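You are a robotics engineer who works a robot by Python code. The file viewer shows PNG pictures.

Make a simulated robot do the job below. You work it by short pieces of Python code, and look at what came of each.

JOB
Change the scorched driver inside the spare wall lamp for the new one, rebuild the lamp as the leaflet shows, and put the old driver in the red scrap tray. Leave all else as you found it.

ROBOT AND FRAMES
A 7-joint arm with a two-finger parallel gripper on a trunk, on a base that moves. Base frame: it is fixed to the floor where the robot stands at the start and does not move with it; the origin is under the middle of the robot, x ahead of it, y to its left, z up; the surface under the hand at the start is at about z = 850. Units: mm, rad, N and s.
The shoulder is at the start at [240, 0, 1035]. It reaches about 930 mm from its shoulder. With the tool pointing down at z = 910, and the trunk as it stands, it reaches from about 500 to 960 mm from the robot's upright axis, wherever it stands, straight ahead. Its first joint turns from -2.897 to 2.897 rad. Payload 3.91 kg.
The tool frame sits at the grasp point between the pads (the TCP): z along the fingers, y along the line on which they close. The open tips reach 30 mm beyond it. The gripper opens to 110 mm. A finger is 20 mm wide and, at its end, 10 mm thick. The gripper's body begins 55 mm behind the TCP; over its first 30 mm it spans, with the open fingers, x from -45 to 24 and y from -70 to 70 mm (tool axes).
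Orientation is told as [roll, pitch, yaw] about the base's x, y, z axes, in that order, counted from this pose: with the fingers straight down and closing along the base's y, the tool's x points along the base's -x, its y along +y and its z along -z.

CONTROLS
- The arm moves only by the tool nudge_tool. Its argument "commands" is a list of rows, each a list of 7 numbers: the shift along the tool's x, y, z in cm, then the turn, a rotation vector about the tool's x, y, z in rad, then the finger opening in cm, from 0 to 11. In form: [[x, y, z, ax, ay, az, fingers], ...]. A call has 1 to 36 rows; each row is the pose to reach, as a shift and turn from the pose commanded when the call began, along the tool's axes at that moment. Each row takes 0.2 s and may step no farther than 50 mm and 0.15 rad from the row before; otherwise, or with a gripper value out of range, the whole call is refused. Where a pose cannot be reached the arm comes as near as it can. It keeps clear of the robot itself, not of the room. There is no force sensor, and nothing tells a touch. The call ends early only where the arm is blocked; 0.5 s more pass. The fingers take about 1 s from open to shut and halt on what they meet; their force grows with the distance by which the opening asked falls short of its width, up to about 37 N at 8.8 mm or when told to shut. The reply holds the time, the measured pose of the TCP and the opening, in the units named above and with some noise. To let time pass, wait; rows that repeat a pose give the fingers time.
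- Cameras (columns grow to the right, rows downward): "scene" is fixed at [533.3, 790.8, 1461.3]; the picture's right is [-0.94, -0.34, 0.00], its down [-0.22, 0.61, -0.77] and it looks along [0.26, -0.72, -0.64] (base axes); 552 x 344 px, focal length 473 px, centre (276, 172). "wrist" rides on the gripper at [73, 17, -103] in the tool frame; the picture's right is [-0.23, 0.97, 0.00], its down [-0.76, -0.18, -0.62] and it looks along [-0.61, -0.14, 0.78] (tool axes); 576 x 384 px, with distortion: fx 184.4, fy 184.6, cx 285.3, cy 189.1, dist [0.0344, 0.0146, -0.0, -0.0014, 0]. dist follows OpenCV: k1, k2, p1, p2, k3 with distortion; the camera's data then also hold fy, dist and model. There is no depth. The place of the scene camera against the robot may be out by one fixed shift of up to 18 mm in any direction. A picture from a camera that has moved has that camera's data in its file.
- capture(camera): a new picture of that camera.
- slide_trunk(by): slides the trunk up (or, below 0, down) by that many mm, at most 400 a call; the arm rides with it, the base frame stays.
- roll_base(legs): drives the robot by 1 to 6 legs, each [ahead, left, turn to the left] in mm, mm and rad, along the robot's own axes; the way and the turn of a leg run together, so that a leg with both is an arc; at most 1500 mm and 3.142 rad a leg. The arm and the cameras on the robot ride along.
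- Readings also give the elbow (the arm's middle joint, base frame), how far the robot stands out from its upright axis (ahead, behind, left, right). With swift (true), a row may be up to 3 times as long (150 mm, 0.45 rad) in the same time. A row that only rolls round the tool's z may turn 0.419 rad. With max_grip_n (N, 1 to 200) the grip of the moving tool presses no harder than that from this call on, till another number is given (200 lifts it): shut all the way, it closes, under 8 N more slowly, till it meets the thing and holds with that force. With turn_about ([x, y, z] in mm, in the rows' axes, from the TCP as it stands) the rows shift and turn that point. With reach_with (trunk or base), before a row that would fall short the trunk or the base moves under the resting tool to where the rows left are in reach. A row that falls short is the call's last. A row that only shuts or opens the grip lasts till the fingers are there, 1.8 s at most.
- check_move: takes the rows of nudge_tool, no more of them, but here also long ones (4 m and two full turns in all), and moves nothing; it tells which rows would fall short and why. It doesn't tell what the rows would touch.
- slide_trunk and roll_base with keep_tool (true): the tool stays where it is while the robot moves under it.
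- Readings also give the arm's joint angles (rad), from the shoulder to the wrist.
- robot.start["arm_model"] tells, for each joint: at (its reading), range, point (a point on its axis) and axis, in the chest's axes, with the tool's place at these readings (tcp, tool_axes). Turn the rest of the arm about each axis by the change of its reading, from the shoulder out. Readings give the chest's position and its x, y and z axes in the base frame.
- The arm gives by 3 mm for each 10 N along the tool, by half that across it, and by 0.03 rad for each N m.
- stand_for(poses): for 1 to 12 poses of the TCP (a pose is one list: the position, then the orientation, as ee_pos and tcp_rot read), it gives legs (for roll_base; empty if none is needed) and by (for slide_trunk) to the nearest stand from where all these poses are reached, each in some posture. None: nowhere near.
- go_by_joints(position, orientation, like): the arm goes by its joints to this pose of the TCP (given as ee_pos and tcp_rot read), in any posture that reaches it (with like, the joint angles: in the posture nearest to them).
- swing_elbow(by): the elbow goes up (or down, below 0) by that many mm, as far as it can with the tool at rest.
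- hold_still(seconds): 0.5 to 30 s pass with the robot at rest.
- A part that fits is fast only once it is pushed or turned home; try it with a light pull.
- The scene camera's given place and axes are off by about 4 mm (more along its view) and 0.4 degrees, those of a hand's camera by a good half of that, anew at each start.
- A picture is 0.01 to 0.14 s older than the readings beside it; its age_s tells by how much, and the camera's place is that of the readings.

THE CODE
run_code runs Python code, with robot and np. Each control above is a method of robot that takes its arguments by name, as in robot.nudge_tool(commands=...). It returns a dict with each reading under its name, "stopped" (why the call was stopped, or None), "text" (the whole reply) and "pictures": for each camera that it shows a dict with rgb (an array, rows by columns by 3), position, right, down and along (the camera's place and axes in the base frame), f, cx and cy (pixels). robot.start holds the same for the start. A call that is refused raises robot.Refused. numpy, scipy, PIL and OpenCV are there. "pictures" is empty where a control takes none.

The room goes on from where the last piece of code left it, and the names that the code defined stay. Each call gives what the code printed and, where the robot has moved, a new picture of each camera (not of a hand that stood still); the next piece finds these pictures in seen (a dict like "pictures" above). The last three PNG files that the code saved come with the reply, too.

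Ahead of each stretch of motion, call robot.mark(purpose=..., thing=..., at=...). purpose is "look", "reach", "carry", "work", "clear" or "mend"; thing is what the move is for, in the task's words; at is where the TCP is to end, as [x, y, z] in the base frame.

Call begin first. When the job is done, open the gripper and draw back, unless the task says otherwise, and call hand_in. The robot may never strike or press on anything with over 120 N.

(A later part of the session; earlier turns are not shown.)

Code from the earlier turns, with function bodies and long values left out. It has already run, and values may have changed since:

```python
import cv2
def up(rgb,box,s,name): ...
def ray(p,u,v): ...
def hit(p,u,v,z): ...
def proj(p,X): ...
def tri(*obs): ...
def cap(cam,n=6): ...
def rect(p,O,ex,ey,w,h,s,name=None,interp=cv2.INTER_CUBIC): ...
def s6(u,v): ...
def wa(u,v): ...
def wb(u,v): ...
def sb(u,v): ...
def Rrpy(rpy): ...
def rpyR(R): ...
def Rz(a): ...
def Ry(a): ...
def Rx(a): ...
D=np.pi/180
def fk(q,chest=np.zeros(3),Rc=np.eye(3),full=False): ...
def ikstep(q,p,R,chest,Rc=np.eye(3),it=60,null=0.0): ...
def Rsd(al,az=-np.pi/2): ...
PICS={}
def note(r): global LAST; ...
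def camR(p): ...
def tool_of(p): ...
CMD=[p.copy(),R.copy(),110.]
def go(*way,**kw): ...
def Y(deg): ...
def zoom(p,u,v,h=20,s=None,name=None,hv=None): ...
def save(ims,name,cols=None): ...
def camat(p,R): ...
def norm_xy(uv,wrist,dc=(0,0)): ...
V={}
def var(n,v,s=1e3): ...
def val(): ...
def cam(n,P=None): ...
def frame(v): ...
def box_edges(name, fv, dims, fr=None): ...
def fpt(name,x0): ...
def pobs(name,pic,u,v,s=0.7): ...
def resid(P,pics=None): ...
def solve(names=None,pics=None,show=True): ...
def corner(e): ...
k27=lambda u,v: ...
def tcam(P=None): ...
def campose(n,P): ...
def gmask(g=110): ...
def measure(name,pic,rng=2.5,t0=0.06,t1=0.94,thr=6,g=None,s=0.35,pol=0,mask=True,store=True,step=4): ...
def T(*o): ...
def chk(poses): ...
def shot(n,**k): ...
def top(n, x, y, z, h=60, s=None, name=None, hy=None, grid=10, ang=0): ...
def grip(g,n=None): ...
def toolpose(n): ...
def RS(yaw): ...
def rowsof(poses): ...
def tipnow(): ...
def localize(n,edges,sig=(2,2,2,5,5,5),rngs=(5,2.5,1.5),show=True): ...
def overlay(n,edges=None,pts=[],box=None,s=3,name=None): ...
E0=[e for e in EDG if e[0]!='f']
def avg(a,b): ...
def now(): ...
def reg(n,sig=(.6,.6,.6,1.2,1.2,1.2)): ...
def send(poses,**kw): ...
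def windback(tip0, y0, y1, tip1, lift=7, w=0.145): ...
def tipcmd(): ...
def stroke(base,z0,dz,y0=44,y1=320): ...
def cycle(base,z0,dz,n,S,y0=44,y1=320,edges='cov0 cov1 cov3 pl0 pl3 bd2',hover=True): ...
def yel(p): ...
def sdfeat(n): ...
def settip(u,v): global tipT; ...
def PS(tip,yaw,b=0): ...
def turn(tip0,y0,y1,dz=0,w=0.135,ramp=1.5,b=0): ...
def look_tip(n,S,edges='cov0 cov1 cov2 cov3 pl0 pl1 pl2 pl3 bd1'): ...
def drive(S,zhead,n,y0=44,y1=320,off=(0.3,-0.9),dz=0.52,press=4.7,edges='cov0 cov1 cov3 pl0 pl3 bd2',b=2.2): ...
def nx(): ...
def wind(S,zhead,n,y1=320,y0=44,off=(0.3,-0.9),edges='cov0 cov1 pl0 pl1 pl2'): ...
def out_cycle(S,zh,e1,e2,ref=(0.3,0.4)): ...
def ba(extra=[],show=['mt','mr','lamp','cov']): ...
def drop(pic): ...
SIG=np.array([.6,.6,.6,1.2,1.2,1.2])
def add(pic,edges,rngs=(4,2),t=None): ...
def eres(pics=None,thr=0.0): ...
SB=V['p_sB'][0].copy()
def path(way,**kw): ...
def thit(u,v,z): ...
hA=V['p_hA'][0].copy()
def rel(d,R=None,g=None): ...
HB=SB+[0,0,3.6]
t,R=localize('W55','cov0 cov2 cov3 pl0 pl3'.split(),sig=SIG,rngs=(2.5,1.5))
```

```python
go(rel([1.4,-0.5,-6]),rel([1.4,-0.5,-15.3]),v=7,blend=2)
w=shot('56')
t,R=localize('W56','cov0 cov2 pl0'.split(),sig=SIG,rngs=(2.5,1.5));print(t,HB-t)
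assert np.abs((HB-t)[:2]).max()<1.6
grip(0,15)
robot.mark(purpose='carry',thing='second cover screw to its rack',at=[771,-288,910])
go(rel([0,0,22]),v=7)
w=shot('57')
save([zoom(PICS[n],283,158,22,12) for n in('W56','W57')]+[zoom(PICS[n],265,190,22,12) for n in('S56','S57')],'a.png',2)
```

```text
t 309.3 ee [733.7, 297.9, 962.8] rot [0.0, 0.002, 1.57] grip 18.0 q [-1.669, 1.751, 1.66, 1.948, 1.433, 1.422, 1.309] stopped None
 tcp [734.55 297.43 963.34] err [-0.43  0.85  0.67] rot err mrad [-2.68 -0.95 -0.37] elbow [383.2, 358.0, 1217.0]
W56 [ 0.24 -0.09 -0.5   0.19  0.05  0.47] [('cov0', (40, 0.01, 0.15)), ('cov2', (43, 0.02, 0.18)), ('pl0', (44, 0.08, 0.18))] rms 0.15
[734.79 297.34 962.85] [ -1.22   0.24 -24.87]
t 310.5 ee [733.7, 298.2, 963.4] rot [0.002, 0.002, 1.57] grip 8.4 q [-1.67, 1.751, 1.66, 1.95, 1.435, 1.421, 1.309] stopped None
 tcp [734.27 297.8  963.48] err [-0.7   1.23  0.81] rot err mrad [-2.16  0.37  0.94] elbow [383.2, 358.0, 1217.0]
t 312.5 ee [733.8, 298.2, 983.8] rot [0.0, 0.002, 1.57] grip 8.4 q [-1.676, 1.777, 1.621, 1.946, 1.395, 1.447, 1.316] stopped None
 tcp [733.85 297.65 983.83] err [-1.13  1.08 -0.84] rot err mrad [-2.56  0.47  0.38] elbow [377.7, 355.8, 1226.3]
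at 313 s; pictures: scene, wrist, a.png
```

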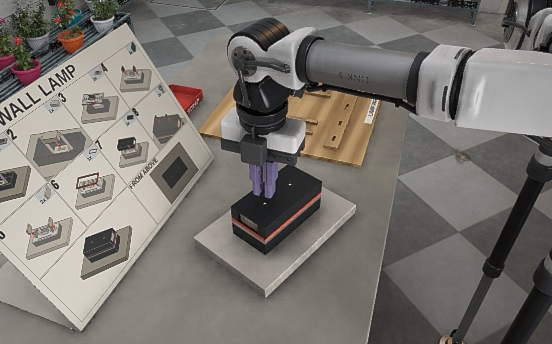

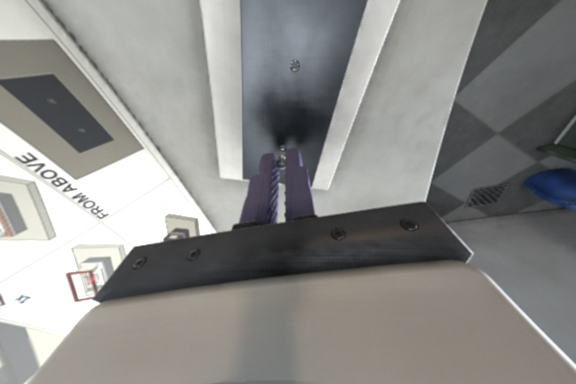

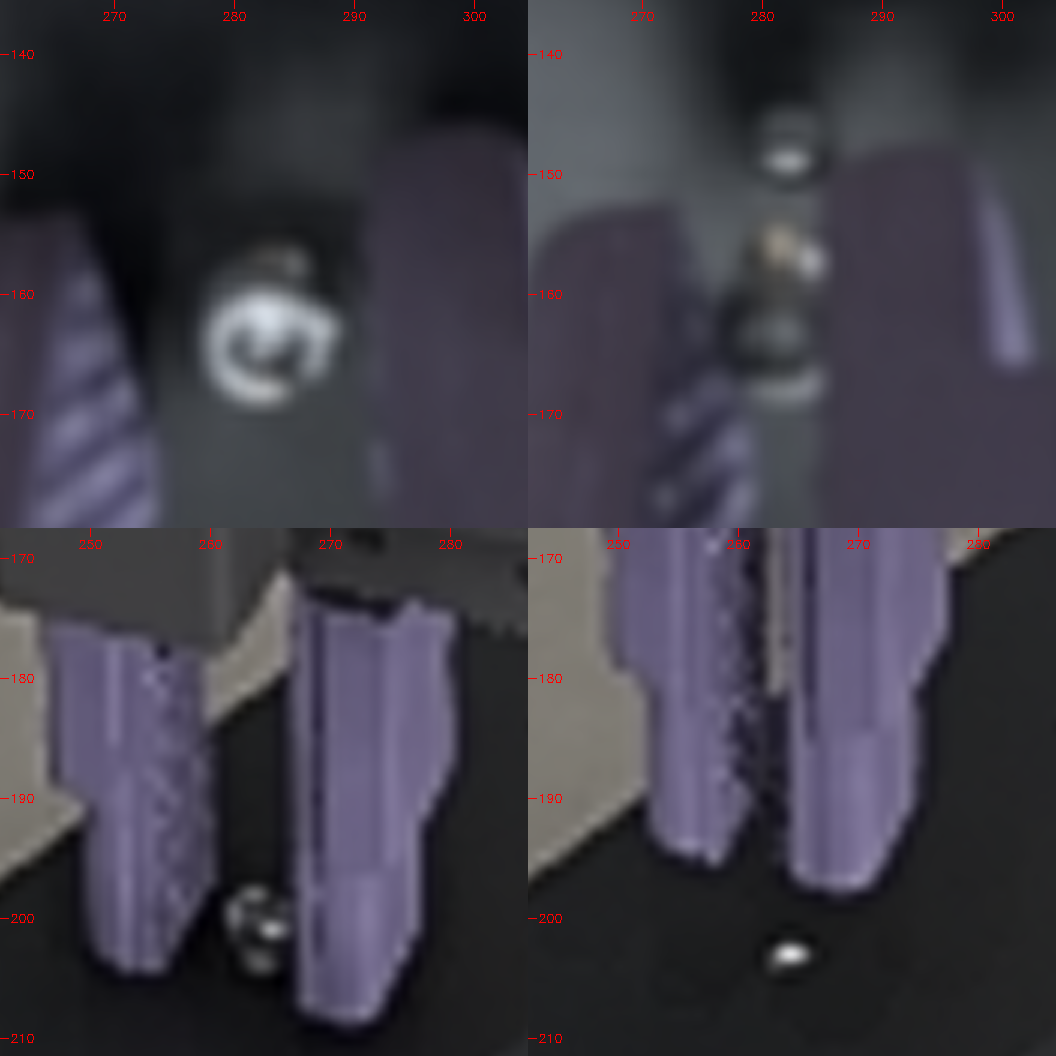

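```python
hB=hA+40*np.array([np.cos(91.47*D),np.sin(91.47*D),0])
go(([737,280,1010],None,0),([hB[0]-2,hB[1]+25,990],Y(90),0),([hB[0]+0.9,hB[1]-0.8,hB[2]+36+3],Y(90),0),blend=[25,45])
w=shot('58')
t,R=localize('W58',['bd3','bd2','bd0'],sig=SIG,rngs=(3,1.5));print(t,hB-t,proj(cam('W58'),[hB,hA+[0,0,3]]))
save([zoom(PICS['W58'],283,158,16,24),zoom(PICS['W58'],275,130,48,8)],'b.png')
```

```text
t 316.5 ee [771.4, -288.5, 918.8] rot [0.0, 0.002, 1.572] grip 8.4 q [-0.258, 1.78, 1.815, 1.859, 1.435, 1.279, 0.016] stopped None
 tcp [ 772.23 -289.11  918.45] err [ 0.07 -0.73  1.03] rot err mrad [-1.68  0.27  1.12] elbow [732.3, 55.9, 1217.8]
W58 [-0.22  0.07 -0.39 -0.02  0.4   0.1 ] [('bd3', (29, 0.07, 0.27)), ('bd2', (51, -0.01, 0.12)), ('bd0', (43, 0.05, 0.15))] rms 0.14
[ 772.01 -289.04  918.06] [ -0.74   1.47 -39.64] [[283.12 156.54]
 [268.65 109.68]]
at 316 s; pictures: scene, wrist, b.png
```

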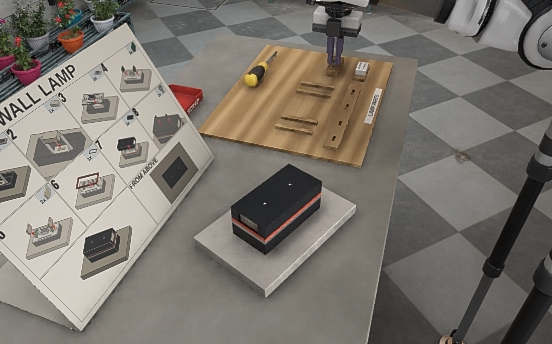

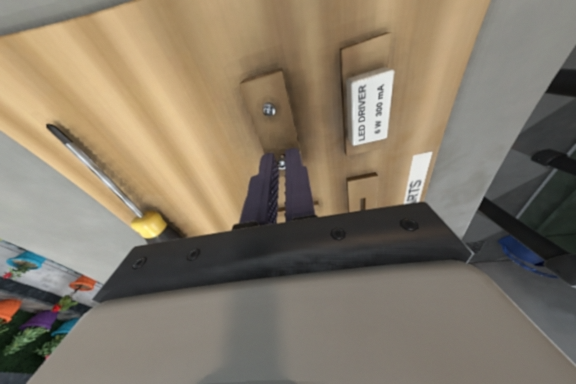

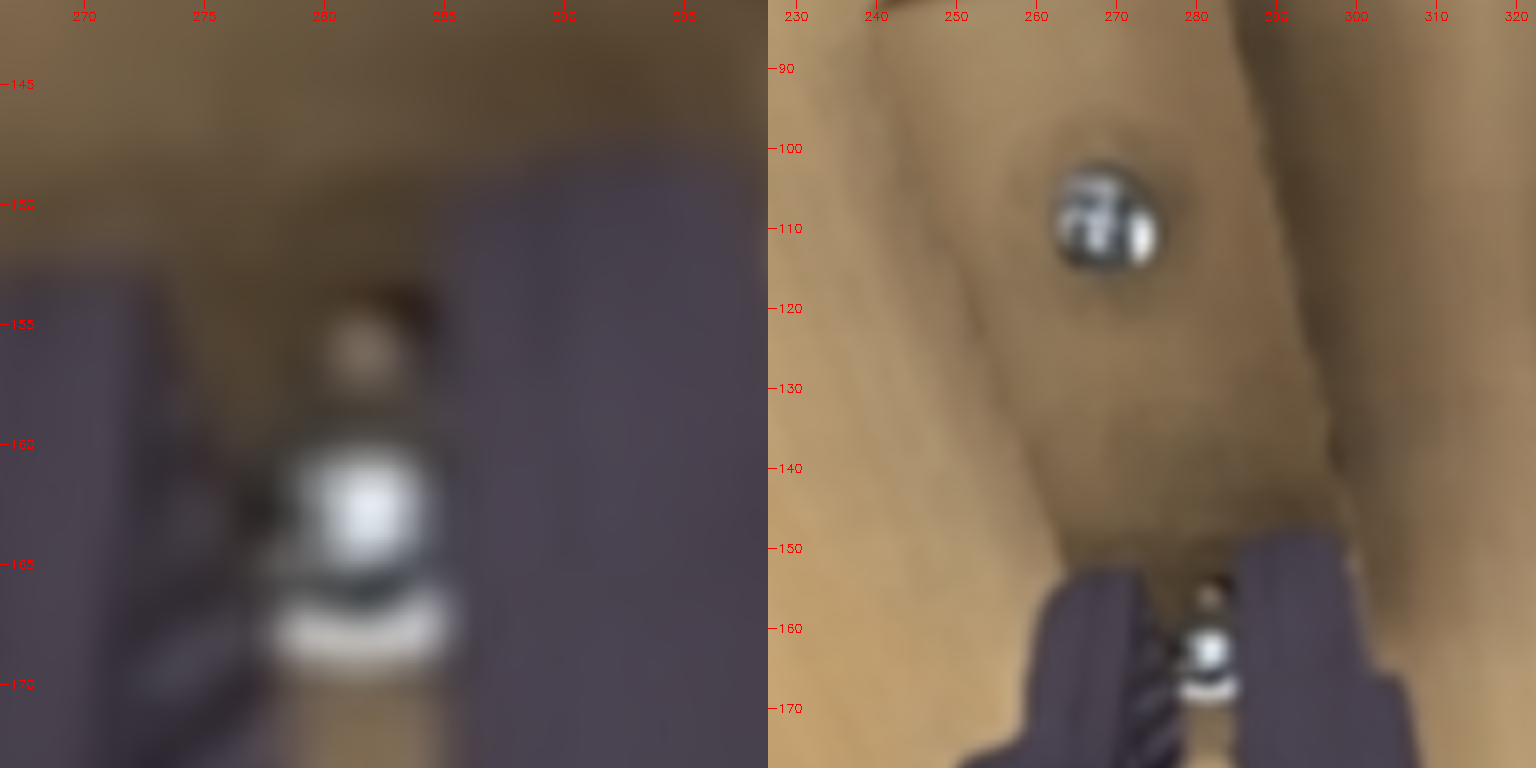

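```python
go(rel([-0.4,1.1,-2]),rel([-0.4,1.1,-8.5]),v=2.5,blend=0.5)
w=shot('59')
t,R=localize('W59',['bd3','bd2','bd0'],sig=SIG,rngs=(3,1.5));print(t,hB-t)
save([zoom(PICS[n],283,158,16,20) for n in('W58','W59')],'b.png')
```

```text
t 317.7 ee [772.0, -286.9, 910.8] rot [0.0, 0.002, 1.57] grip 8.4 q [-0.262, 1.77, 1.827, 1.864, 1.449, 1.269, 0.01] stopped None
 tcp [ 772.59 -286.81  910.26] err [0.82 0.47 1.34] rot err mrad [-2.51 -0.89 -0.4 ] elbow [732.4, 58.0, 1219.2]
W59 [-1.26  0.06 -0.12 -0.15  1.29  0.42] [('bd3', (18, 0.13, 0.28)), ('bd2', (50, -0.07, 0.12)), ('bd0', (39, 0.05, 0.18))] rms 0.17
[ 771.33 -286.74  910.13] [ -0.06  -0.83 -31.71]
at 318 s; pictures: scene, wrist, b.png
```

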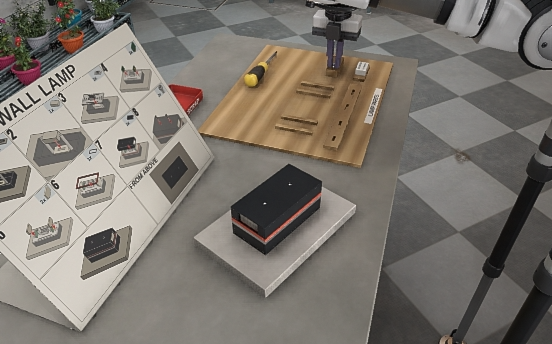

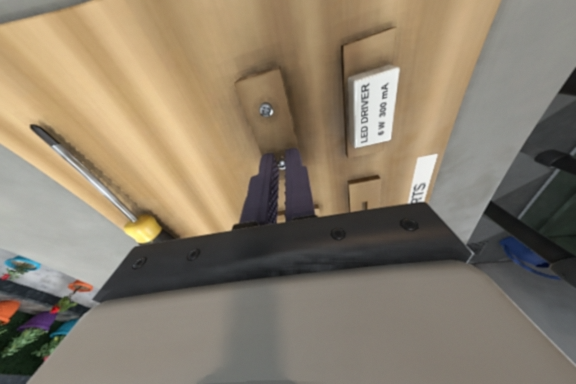

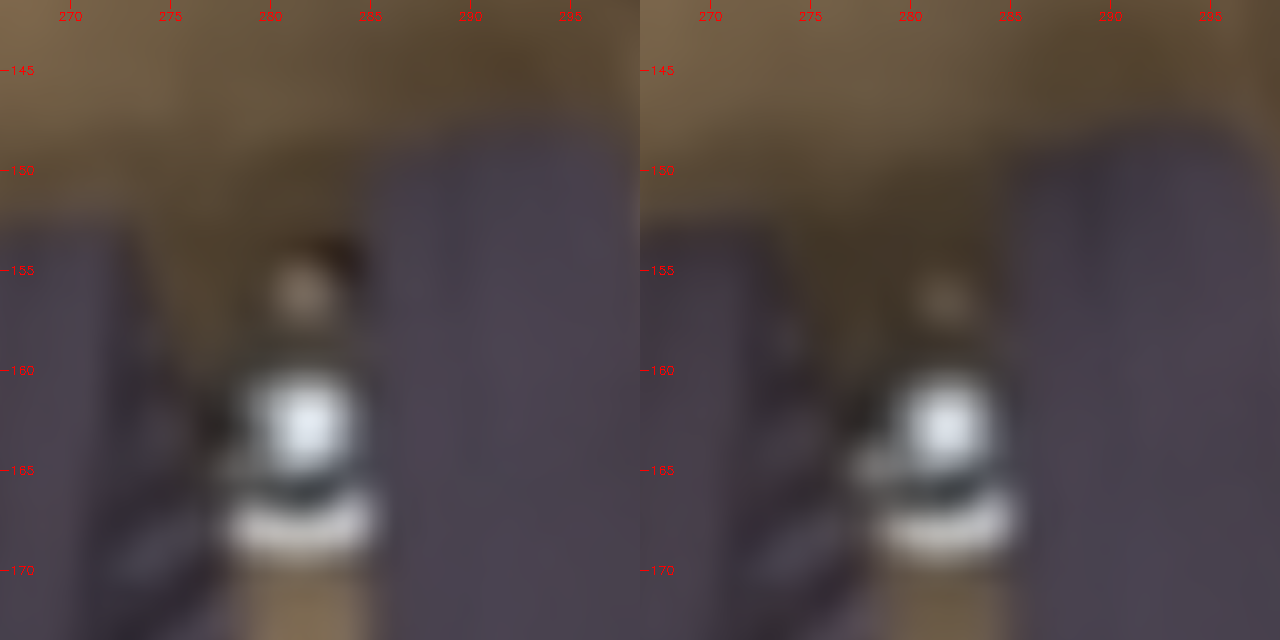

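```python
RACKB=(CMD[0].copy(),CMD[1].copy())
robot.mark(purpose='clear',thing='second cover screw',at=[772,-287,940])
grip(18)
LF=frame(V['lamp'][0]);LY=V['lamp'][0][2];BY=V['brd'][0][2]
robot.mark(purpose='reach',thing='lamp cover',at=[float(x) for x in LF(0,0,943)])
go(rel([0,0,60],None,18),(LF(-50,0,1020),Y(LY),98),(LF(0,0,985),Y(LY),98),blend=[30,35])
w=shot('60')
t,R=localize('W60','cov0 cov2 cov1 pl0 pl3'.split(),sig=SIG,rngs=(2.5,1.5));print(t,LF(0,0,943)-t,rpyR(R)/D)
overlay('W60',E0,[],(100,0,500,230),3.6,'a.png')
# side of the lamp that faces the robot, and the end that faces the scene camera
c=cam('S0');eu=LF(1,0,0)-LF(0,0,0);ev=LF(0,1,0)-LF(0,0,0)
i1=rect(c,LF(85,36.25,940),-eu,(0,0,-1),170,80,6).copy();i2=rect(c,LF(71.3,-45,940),ev,(0,0,-1),90,80,6).copy()
for z in range(865,940,5):
    for i in(i1,i2): cv2.line(i,(0,(940-z)*6),(10,(940-z)*6),(255,0,0));cv2.putText(i,str(z),(12,(940-z)*6+4),0,.4,(255,0,0))
save([i1,i2],'b.png',1)
save([top('W2',790,-110,864,70,5,None,130),top('W5',790,-110,864,70,5,None,130)],'c.png',1)
```

```text
t 318.5 ee [772.0, -287.0, 910.7] rot [0.0, 0.002, 1.57] grip 18.5 q [-0.26, 1.77, 1.829, 1.864, 1.449, 1.269, 0.01] stopped None
 tcp [ 772.59 -286.91  910.15] err [0.82 0.37 1.23] rot err mrad [-2.53 -0.9  -0.39] elbow [732.3, 57.7, 1215.5]
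t 322.3 ee [721.2, 268.6, 983.5] rot [0.003, 0.003, 1.202] grip 98.4 q [-1.693, 1.744, 1.585, 2.042, 1.419, 1.484, 1.597] stopped None
 tcp [721.28 268.48 983.31] err [-1.36  0.44 -1.69] rot err mrad [-2.17  4.47 -1.35] elbow [373.1, 353.6, 1218.3]
W60 [ 0.3  -0.    0.45  0.05  0.1   0.31] [('cov0', (34, -0.15, 0.06)), ('cov2', (36, -0.06, 0.16)), ('cov1', (14, -0.03, 0.05)), ('pl0', (51, 0.08, 0.1)), ('pl3', None)] rms 0.13
[721.59 268.48 983.76] [  1.05  -0.44 -40.76] [ 0.2   0.21 68.94]
at 322 s; pictures: scene, wrist, a.png, b.png, c.png
```

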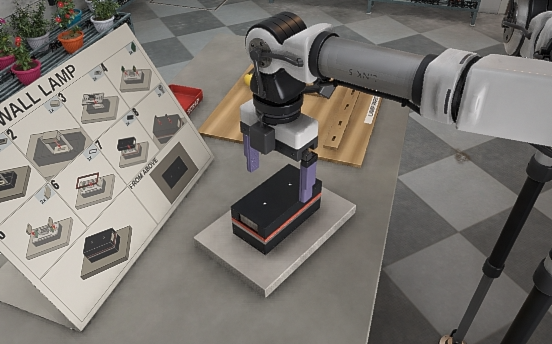

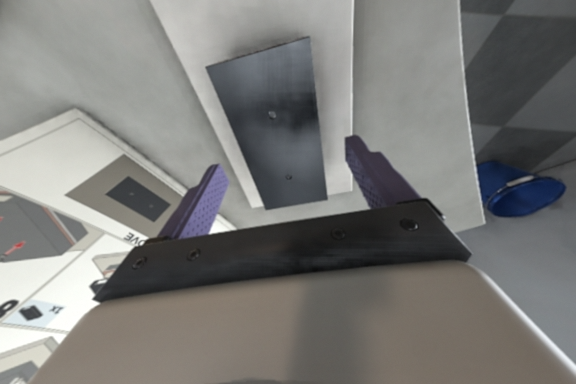

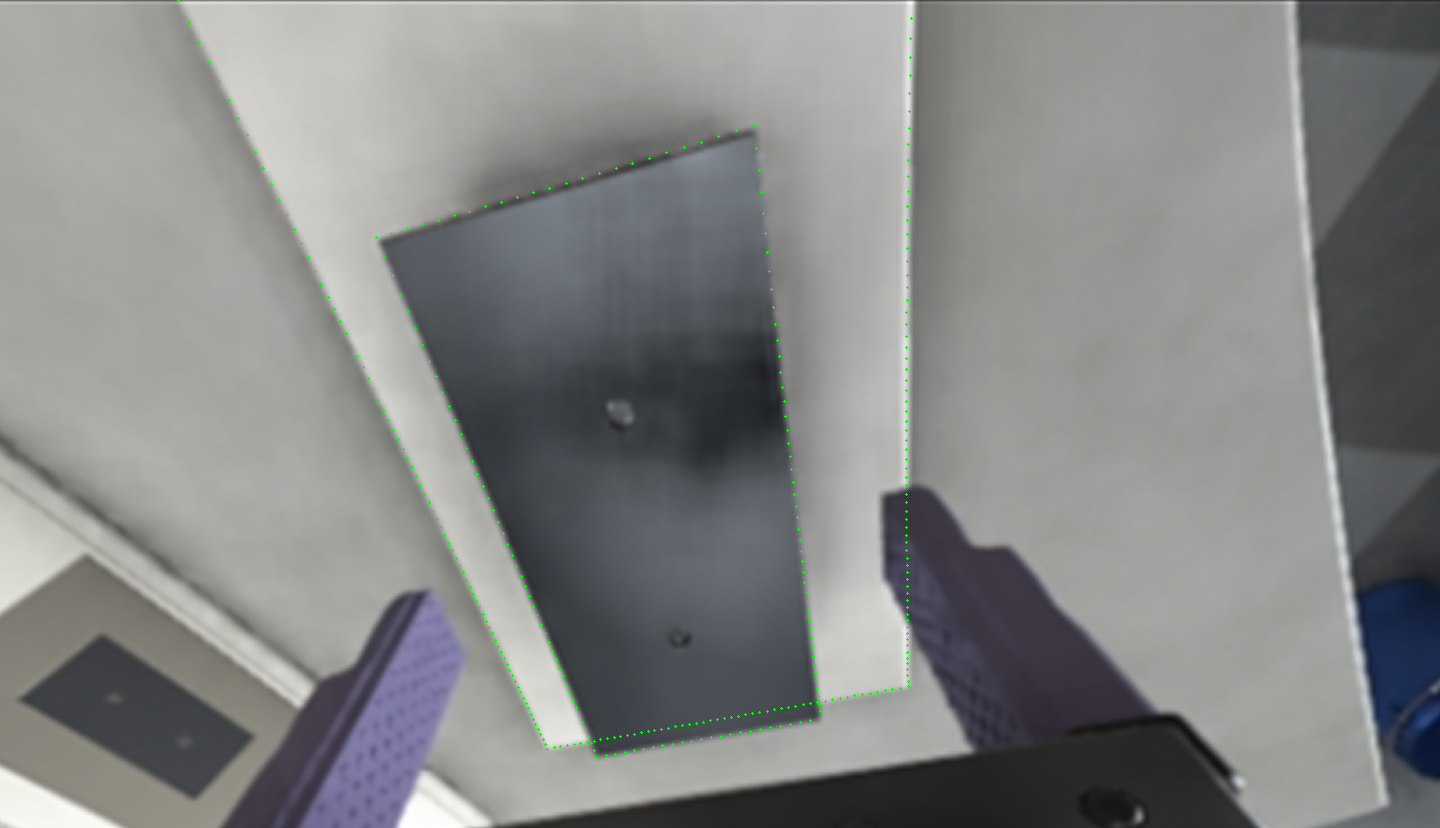

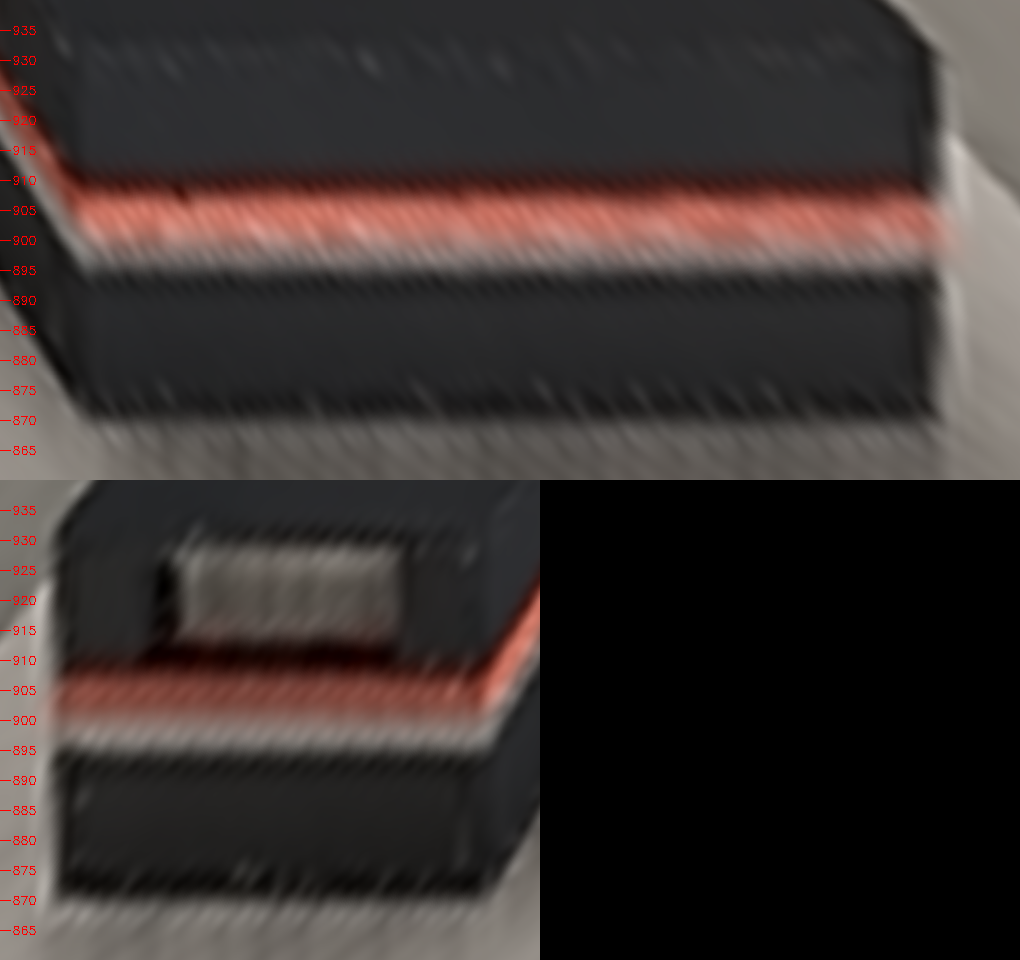

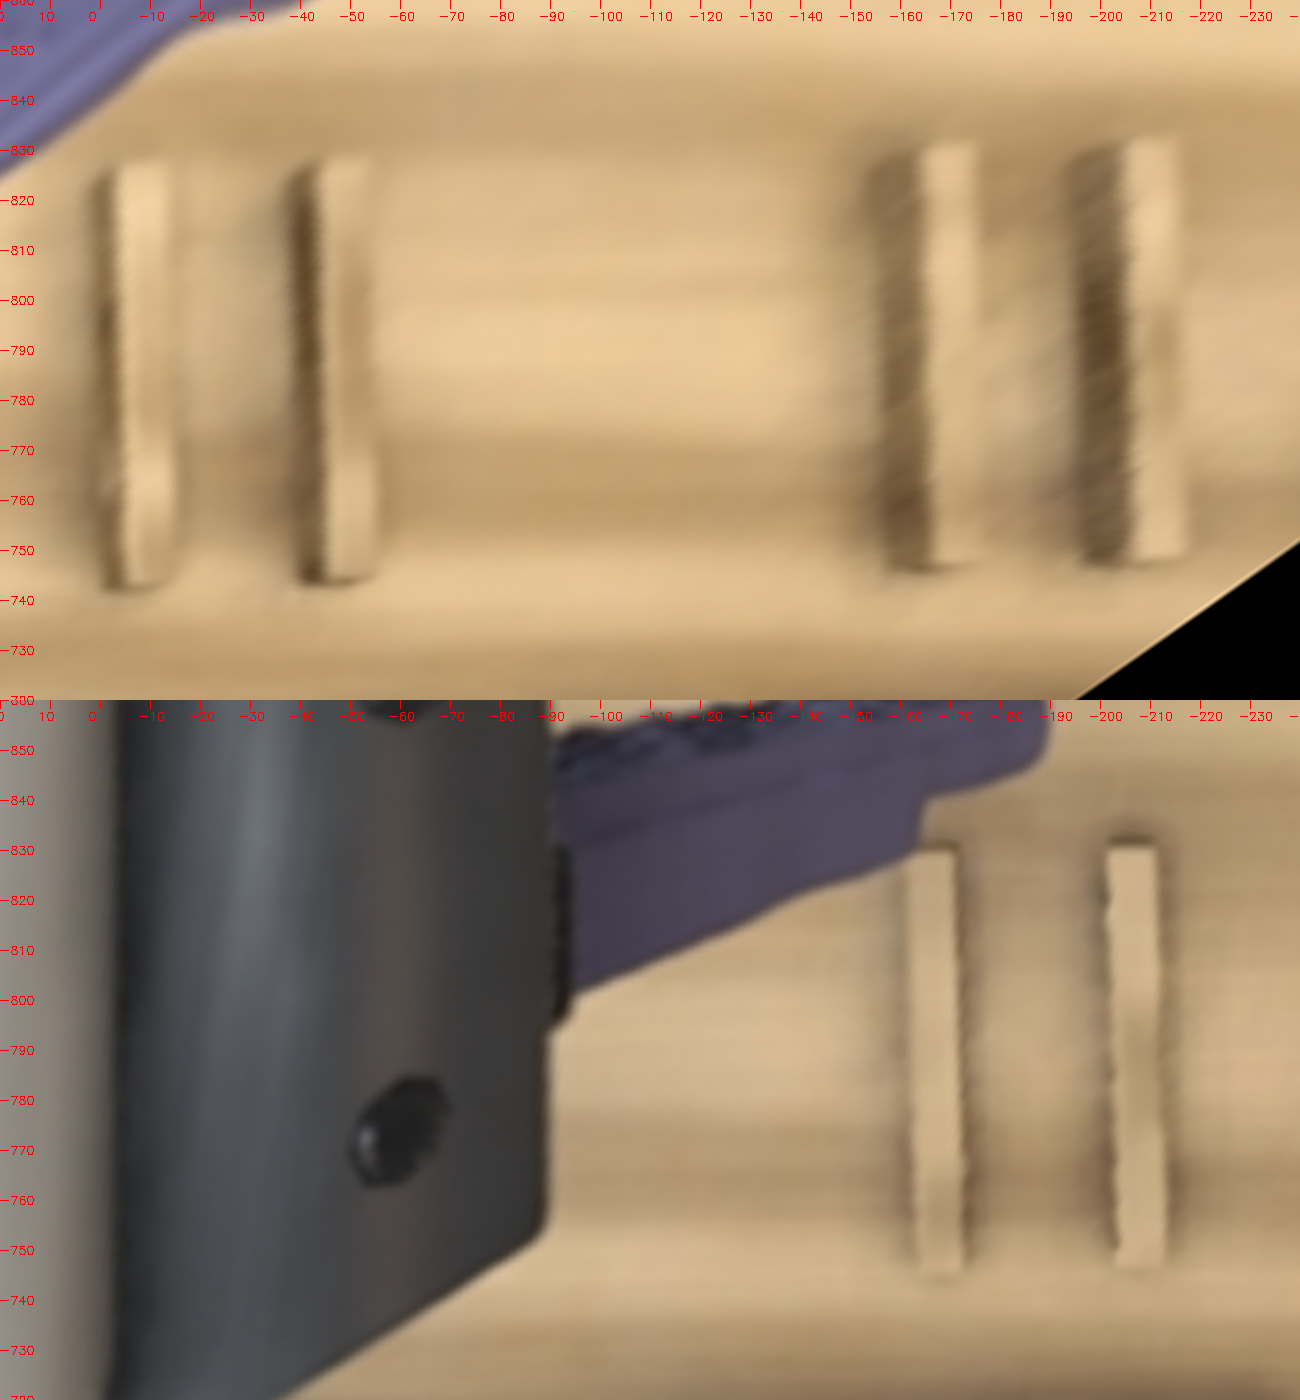

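```python
go(rel([0.6,-0.4,-25],None,88),rel([0.6,-0.4,-41],None,88),v=16,blend=3)
w=shot('61')
t,R=localize('W61','cov0 cov2 cov1 pl0'.split(),sig=SIG,rngs=(2.5,1.5));print(t,LF(0,0,944)-t,rpyR(R)/D)
grip(0,25)
w=shot('62')
t,R=localize('W62','pl0'.split(),sig=SIG,rngs=(2.5,1.5));COVG=(CMD[0].copy(),CMD[1].copy(),t,R)
robot.mark(purpose='carry',thing='lamp cover to the board',at=[915,-45,893])
go(rel([0,0,12]),v=4)
w=shot('63')
save([zoom(PICS[n],280,205,60,6) for n in('S62','S63')],'a.png')
```

```text
t 324.4 ee [722.5, 268.7, 943.9] rot [0.003, 0.001, 1.204] grip 89.3 q [-1.679, 1.696, 1.667, 2.044, 1.499, 1.433, 1.583] stopped None
 tcp [722.96 268.67 943.39] err [-0.28  1.03 -0.61] rot err mrad [ 0.06  4.19 -0.13] elbow [377.2, 360.9, 1198.0]
W61 [ 0.29 -0.11 -0.08  0.11  0.23  0.15] [('cov0', (28, -0.05, 0.07)), ('cov2', (40, 0.0, 0.18)), ('cov1', None), ('pl0', (48, 0.07, 0.09))] rms 0.12
[723.25 268.56 943.31] [-0.61 -0.52  0.69] [ 0.24  0.08 69.  ]
t 325.6 ee [722.5, 268.7, 944.0] rot [0.003, 0.001, 1.204] grip 72.5 q [-1.679, 1.696, 1.667, 2.044, 1.499, 1.433, 1.583] stopped None
 tcp [722.96 268.68 943.49] err [-0.28  1.04 -0.51] rot err mrad [ 0.11  4.26 -0.12] elbow [377.8, 359.3, 1197.7]
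W62 [ 0.12 -0.04  0.07 -0.09 -0.03  0.14] [('pl0', (46, 0.01, 0.1))] rms 0.08
t 326.8 ee [723.7, 267.8, 956.6] rot [0.003, 0.001, 1.204] grip 72.5 q [-1.679, 1.714, 1.641, 2.04, 1.473, 1.449, 1.587] stopped None
 tcp [724.5  267.61 956.59] err [ 1.26 -0.03  0.59] rot err mrad [0.14 4.37 0.66] elbow [375.2, 361.6, 1203.8]
at 327 s; pictures: scene, wrist, a.png
```

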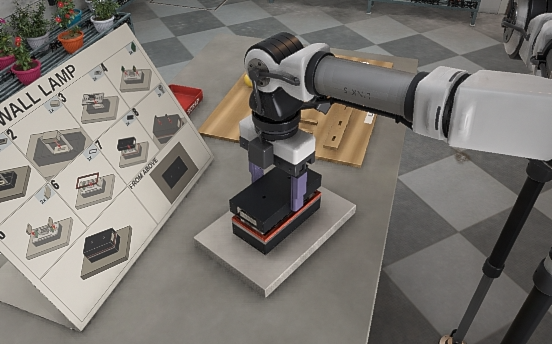

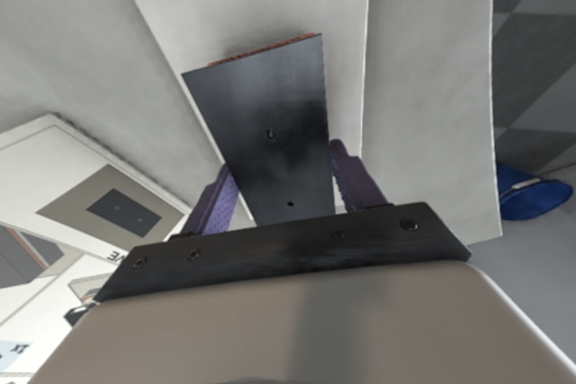

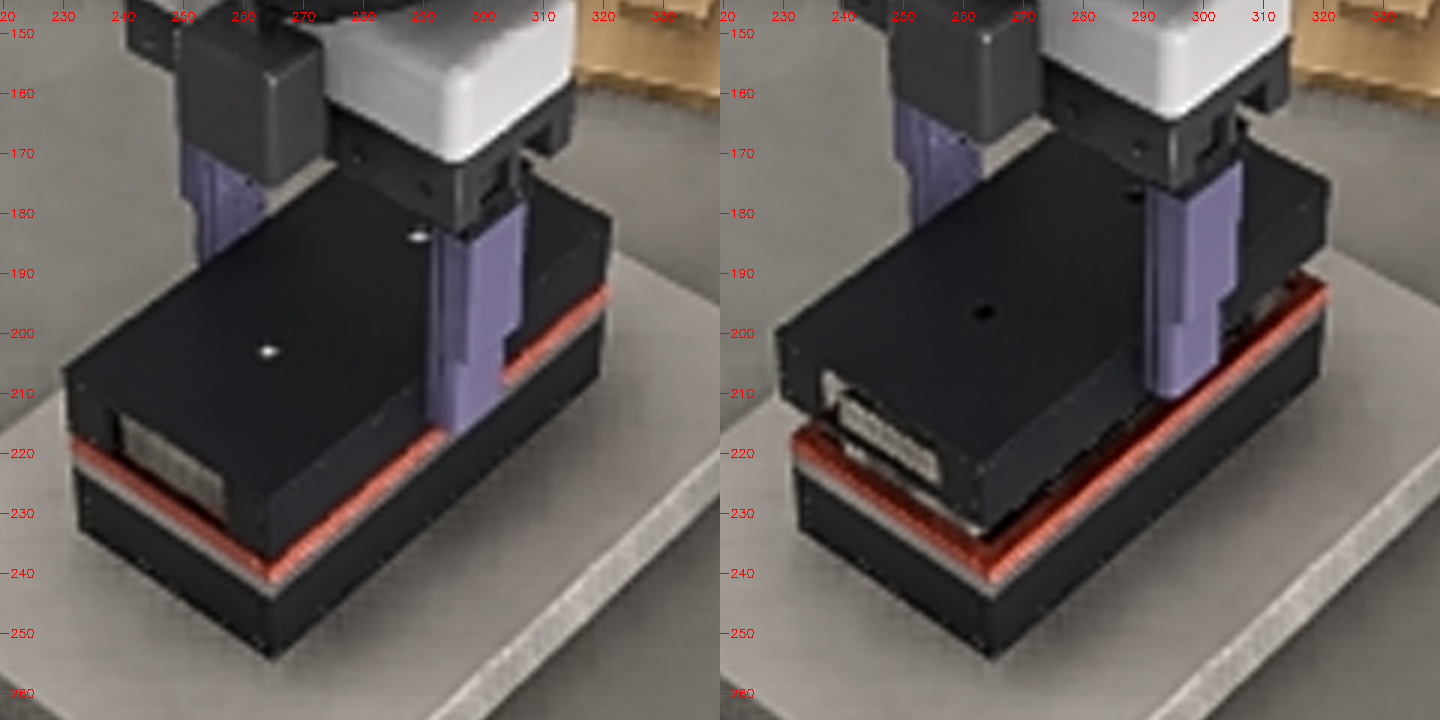

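```python
go(rel([0,0,35]),v=10)
w=shot('64')
zoom(PICS['S64'],278,200,60,9,'a.png')
go(rel([0,0,25]),([900,-10,985],Y(BY),0),([912,-45,905],Y(BY),0),blend=[20,45])
w=shot('65')
save([zoom(PICS['S65'],250,105,50,8),zoom(PICS['S65'],278,210,50,8)],'b.png')
```

```text
t 328.3 ee [722.3, 269.5, 991.0] rot [0.003, 0.001, 1.204] grip 72.5 q [-1.691, 1.756, 1.574, 2.037, 1.405, 1.489, 1.599] stopped None
 tcp [722.4  269.95 990.92] err [-0.84  2.31 -0.08] rot err mrad [0.26 3.72 0.  ] elbow [371.2, 353.6, 1220.6]
t 331.2 ee [911.2, -45.0, 904.0] rot [-0.001, 0.002, 1.6] grip 72.5 q [-0.73, 1.681, 1.789, 1.672, 1.48, 1.342, 0.621] stopped None
 tcp [911.78 -44.8  903.99] err [-0.22  0.2  -1.01] rot err mrad [-1.89 -0.85  3.36] elbow [670.1, 213.3, 1188.5]
at 331 s; pictures: scene, wrist, a.png, b.png
```

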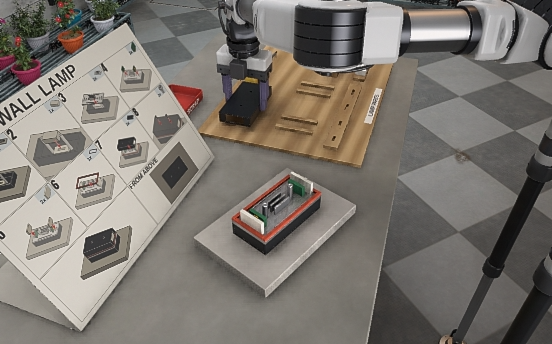

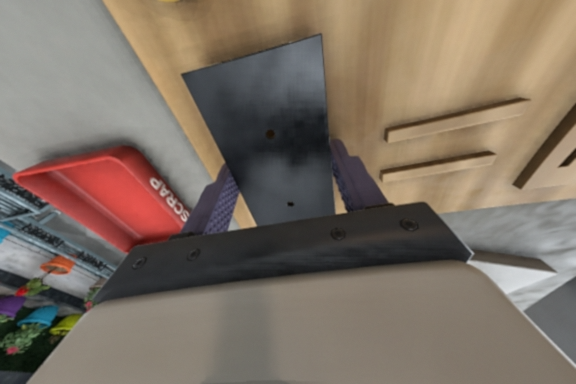

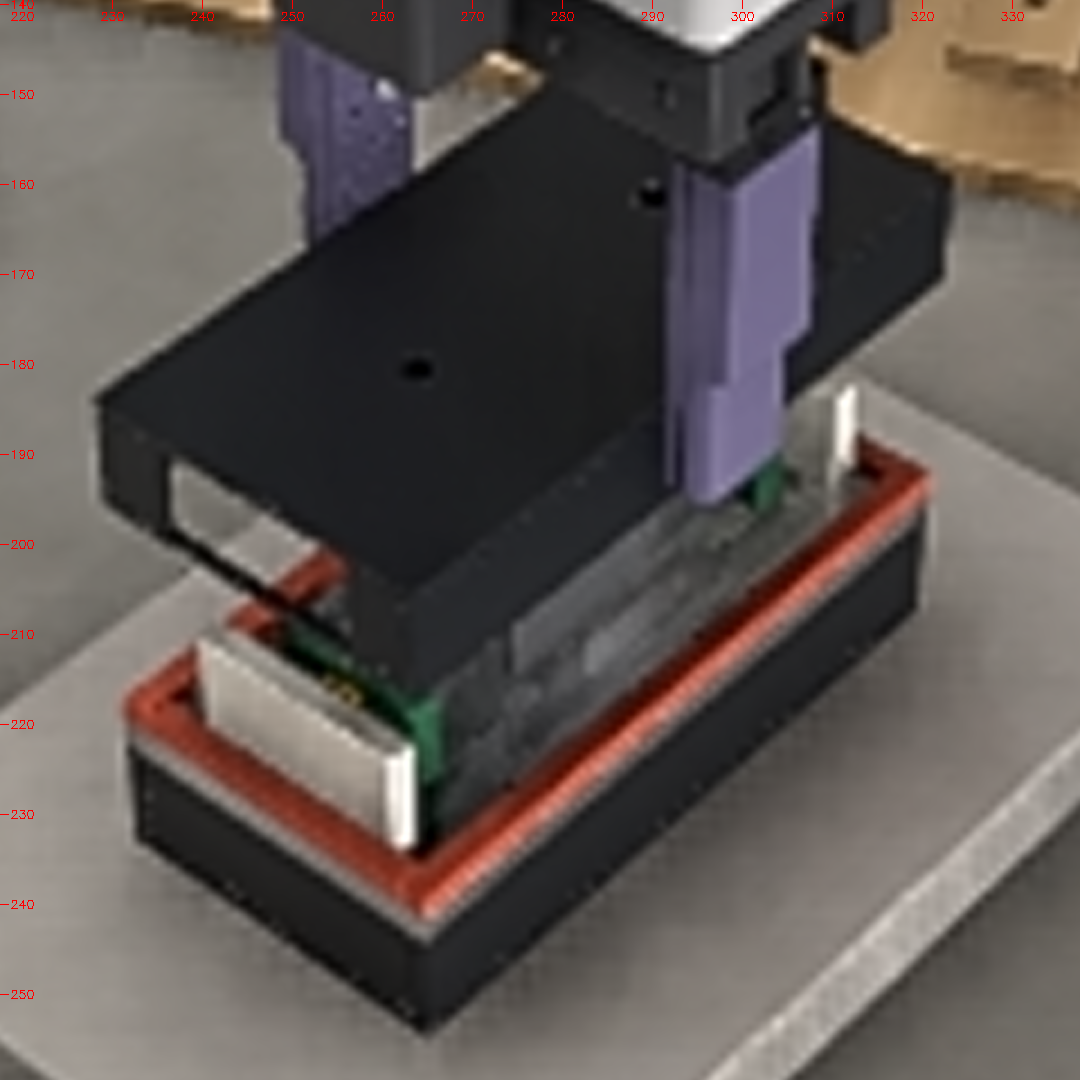

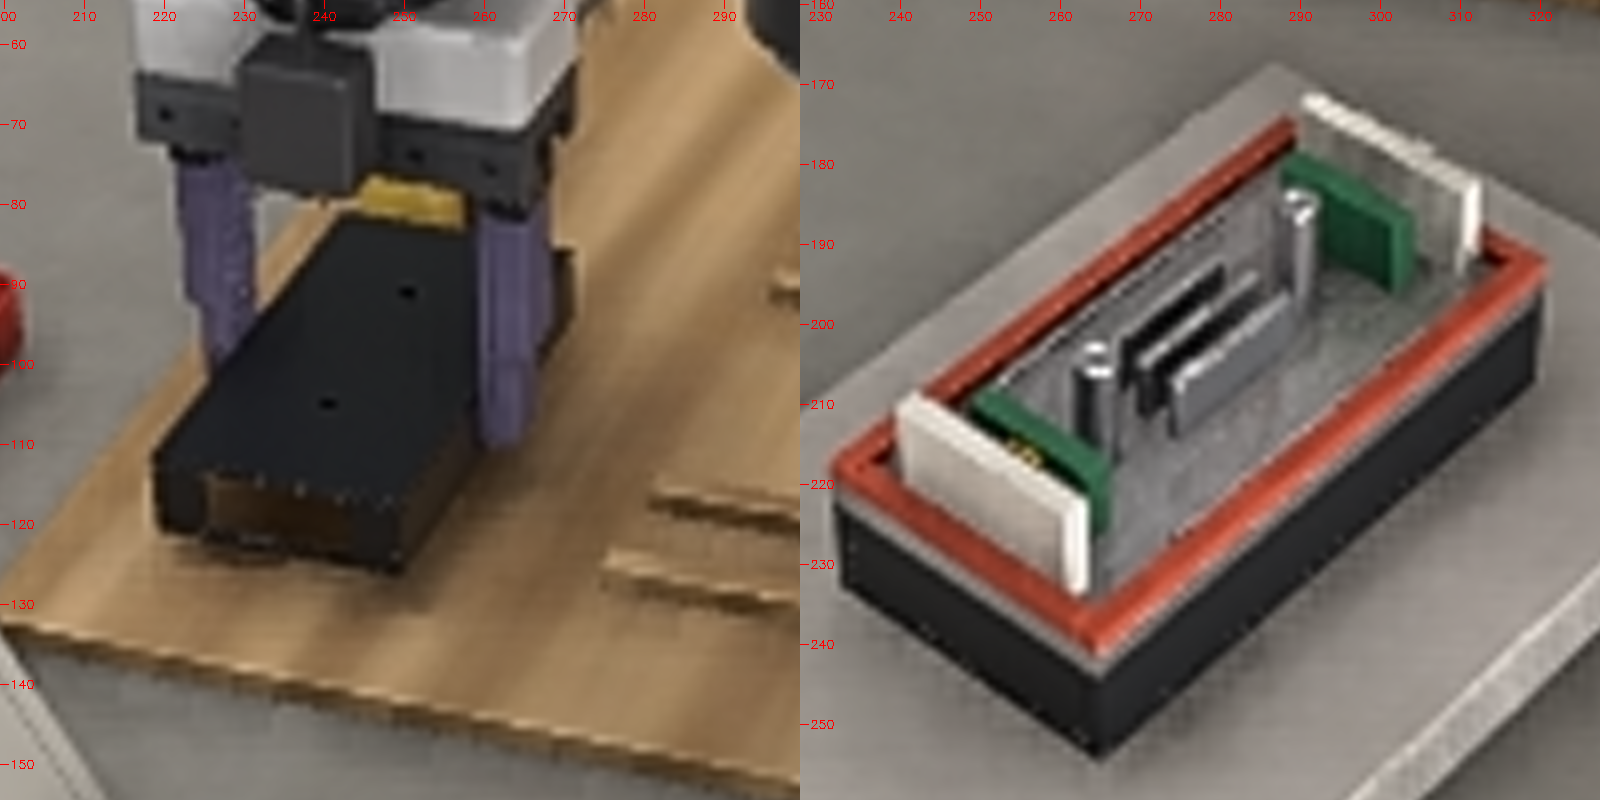

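```python
go(rel([0,0,-12.3]),v=4)
w=shot('66')
t,R=localize('W66','bd0 bd1'.split(),sig=SIG,rngs=(2.5,1.5));print(t)
save([zoom(PICS[n],245,108,34,10) for n in('S65','S66')],'b.png')
```

```text
t 332.4 ee [911.7, -44.2, 895.4] rot [0.001, 0.0, 1.6] grip 72.5 q [-0.726, 1.669, 1.801, 1.663, 1.491, 1.335, 0.628] stopped None
 tcp [912.46 -43.61 894.96] err [0.46 1.39 2.26] rot err mrad [-0.35  1.68  2.15] elbow [672.5, 213.8, 1182.0]
W66 [ 0.27 -0.14 -0.01 -0.11 -0.25  0.13] [('bd0', (50, -0.04, 0.14)), ('bd1', (31, 0.04, 0.1))] rms 0.1
[912.73 -43.75 894.94]
at 332 s; pictures: scene, wrist, b.png
```

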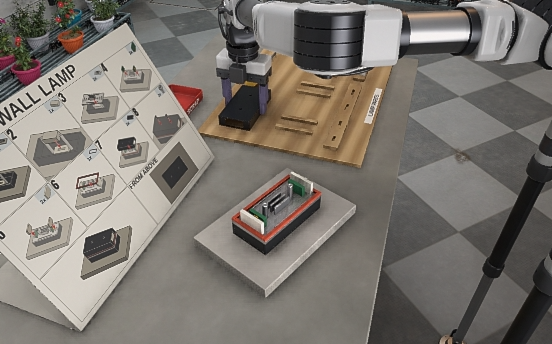

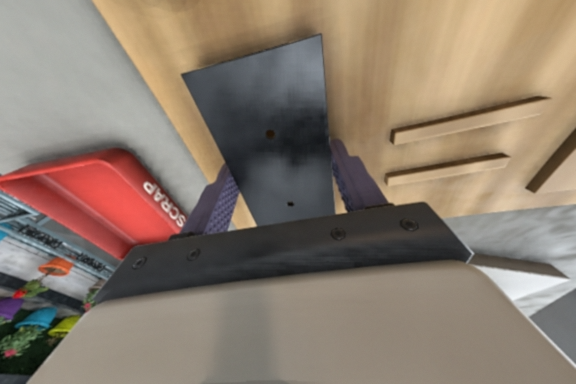

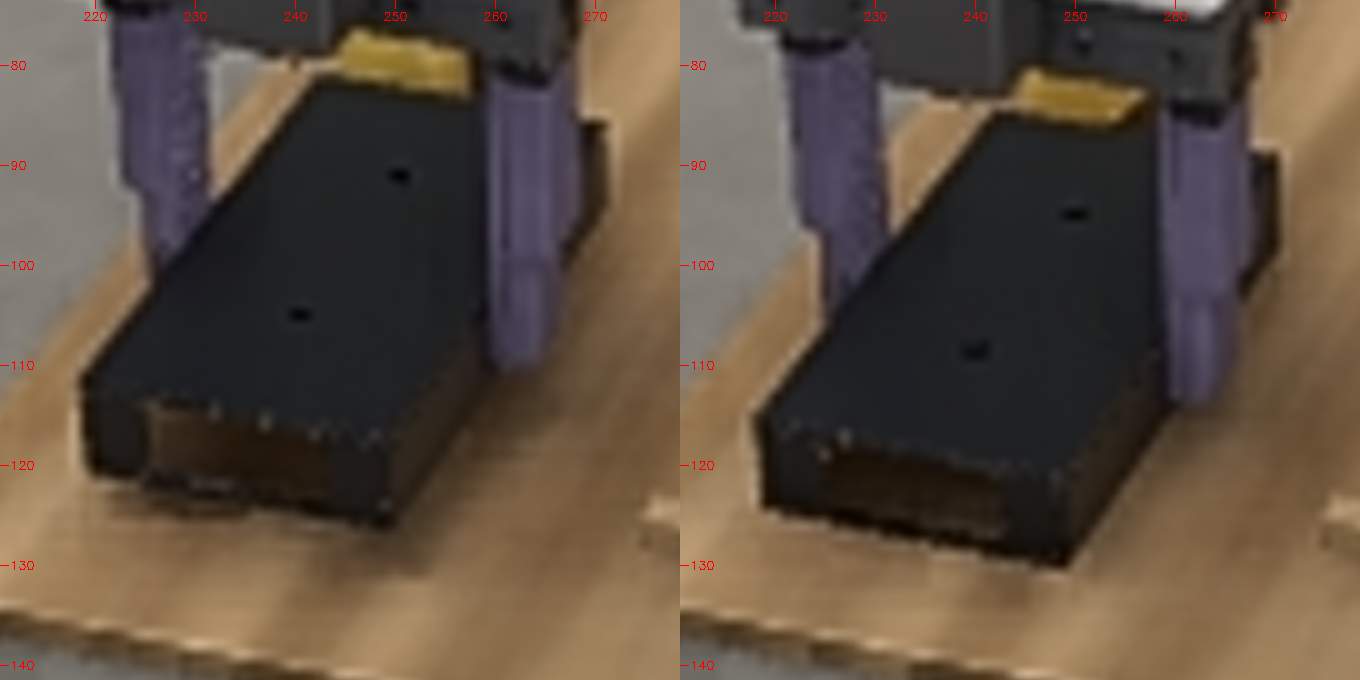

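```python
COVP=(CMD[0].copy(),CMD[1].copy(),t,R)
robot.mark(purpose='clear',thing='lamp cover',at=[912,-45,950])
grip(88)
w=shot('67')
robot.mark(purpose='reach',thing='gasket',at=[float(x) for x in LF(0,0,933)])
go(rel([0,0,75]),(LF(-20,-10,1010),Y(LY),88),(LF(0,0,985),Y(LY),88),blend=[35,25])
w=shot('68')
t,R=localize('W68','pl0 pl1'.split(),sig=SIG,rngs=(2.5,1.5));print(t,rpyR(R)/D)
zoom(PICS['W68'],275,130,80,7,'a.png',95)
```

```text
t 333.2 ee [912.3, -43.7, 892.4] rot [0.003, 0.0, 1.6] grip 87.8 q [-0.726, 1.667, 1.803, 1.662, 1.491, 1.333, 0.628] stopped None
 tcp [913.55 -43.59 892.48] err [ 1.55  1.41 -0.22] rot err mrad [-0.7   2.78  2.81] elbow [670.5, 214.3, 1179.1]
t 336.2 ee [720.0, 268.5, 982.4] rot [-0.008, 0.005, 1.203] grip 87.8 q [-1.698, 1.759, 1.599, 2.044, 1.412, 1.456, 1.606] stopped None
 tcp [720.63 268.95 982.51] err [-2.01  0.91 -2.49] rot err mrad [-6.55 -4.65 -1.58] elbow [367.8, 356.3, 1222.3]
W68 [ 0.08  0.24  0.22  0.19 -0.08  0.03] [('pl0', (43, 0.02, 0.09)), ('pl1', (22, -0.04, 0.04))] rms 0.07
[720.71 269.18 982.73] [-0.38  0.24 68.91]
at 336 s; pictures: scene, wrist, a.png
```

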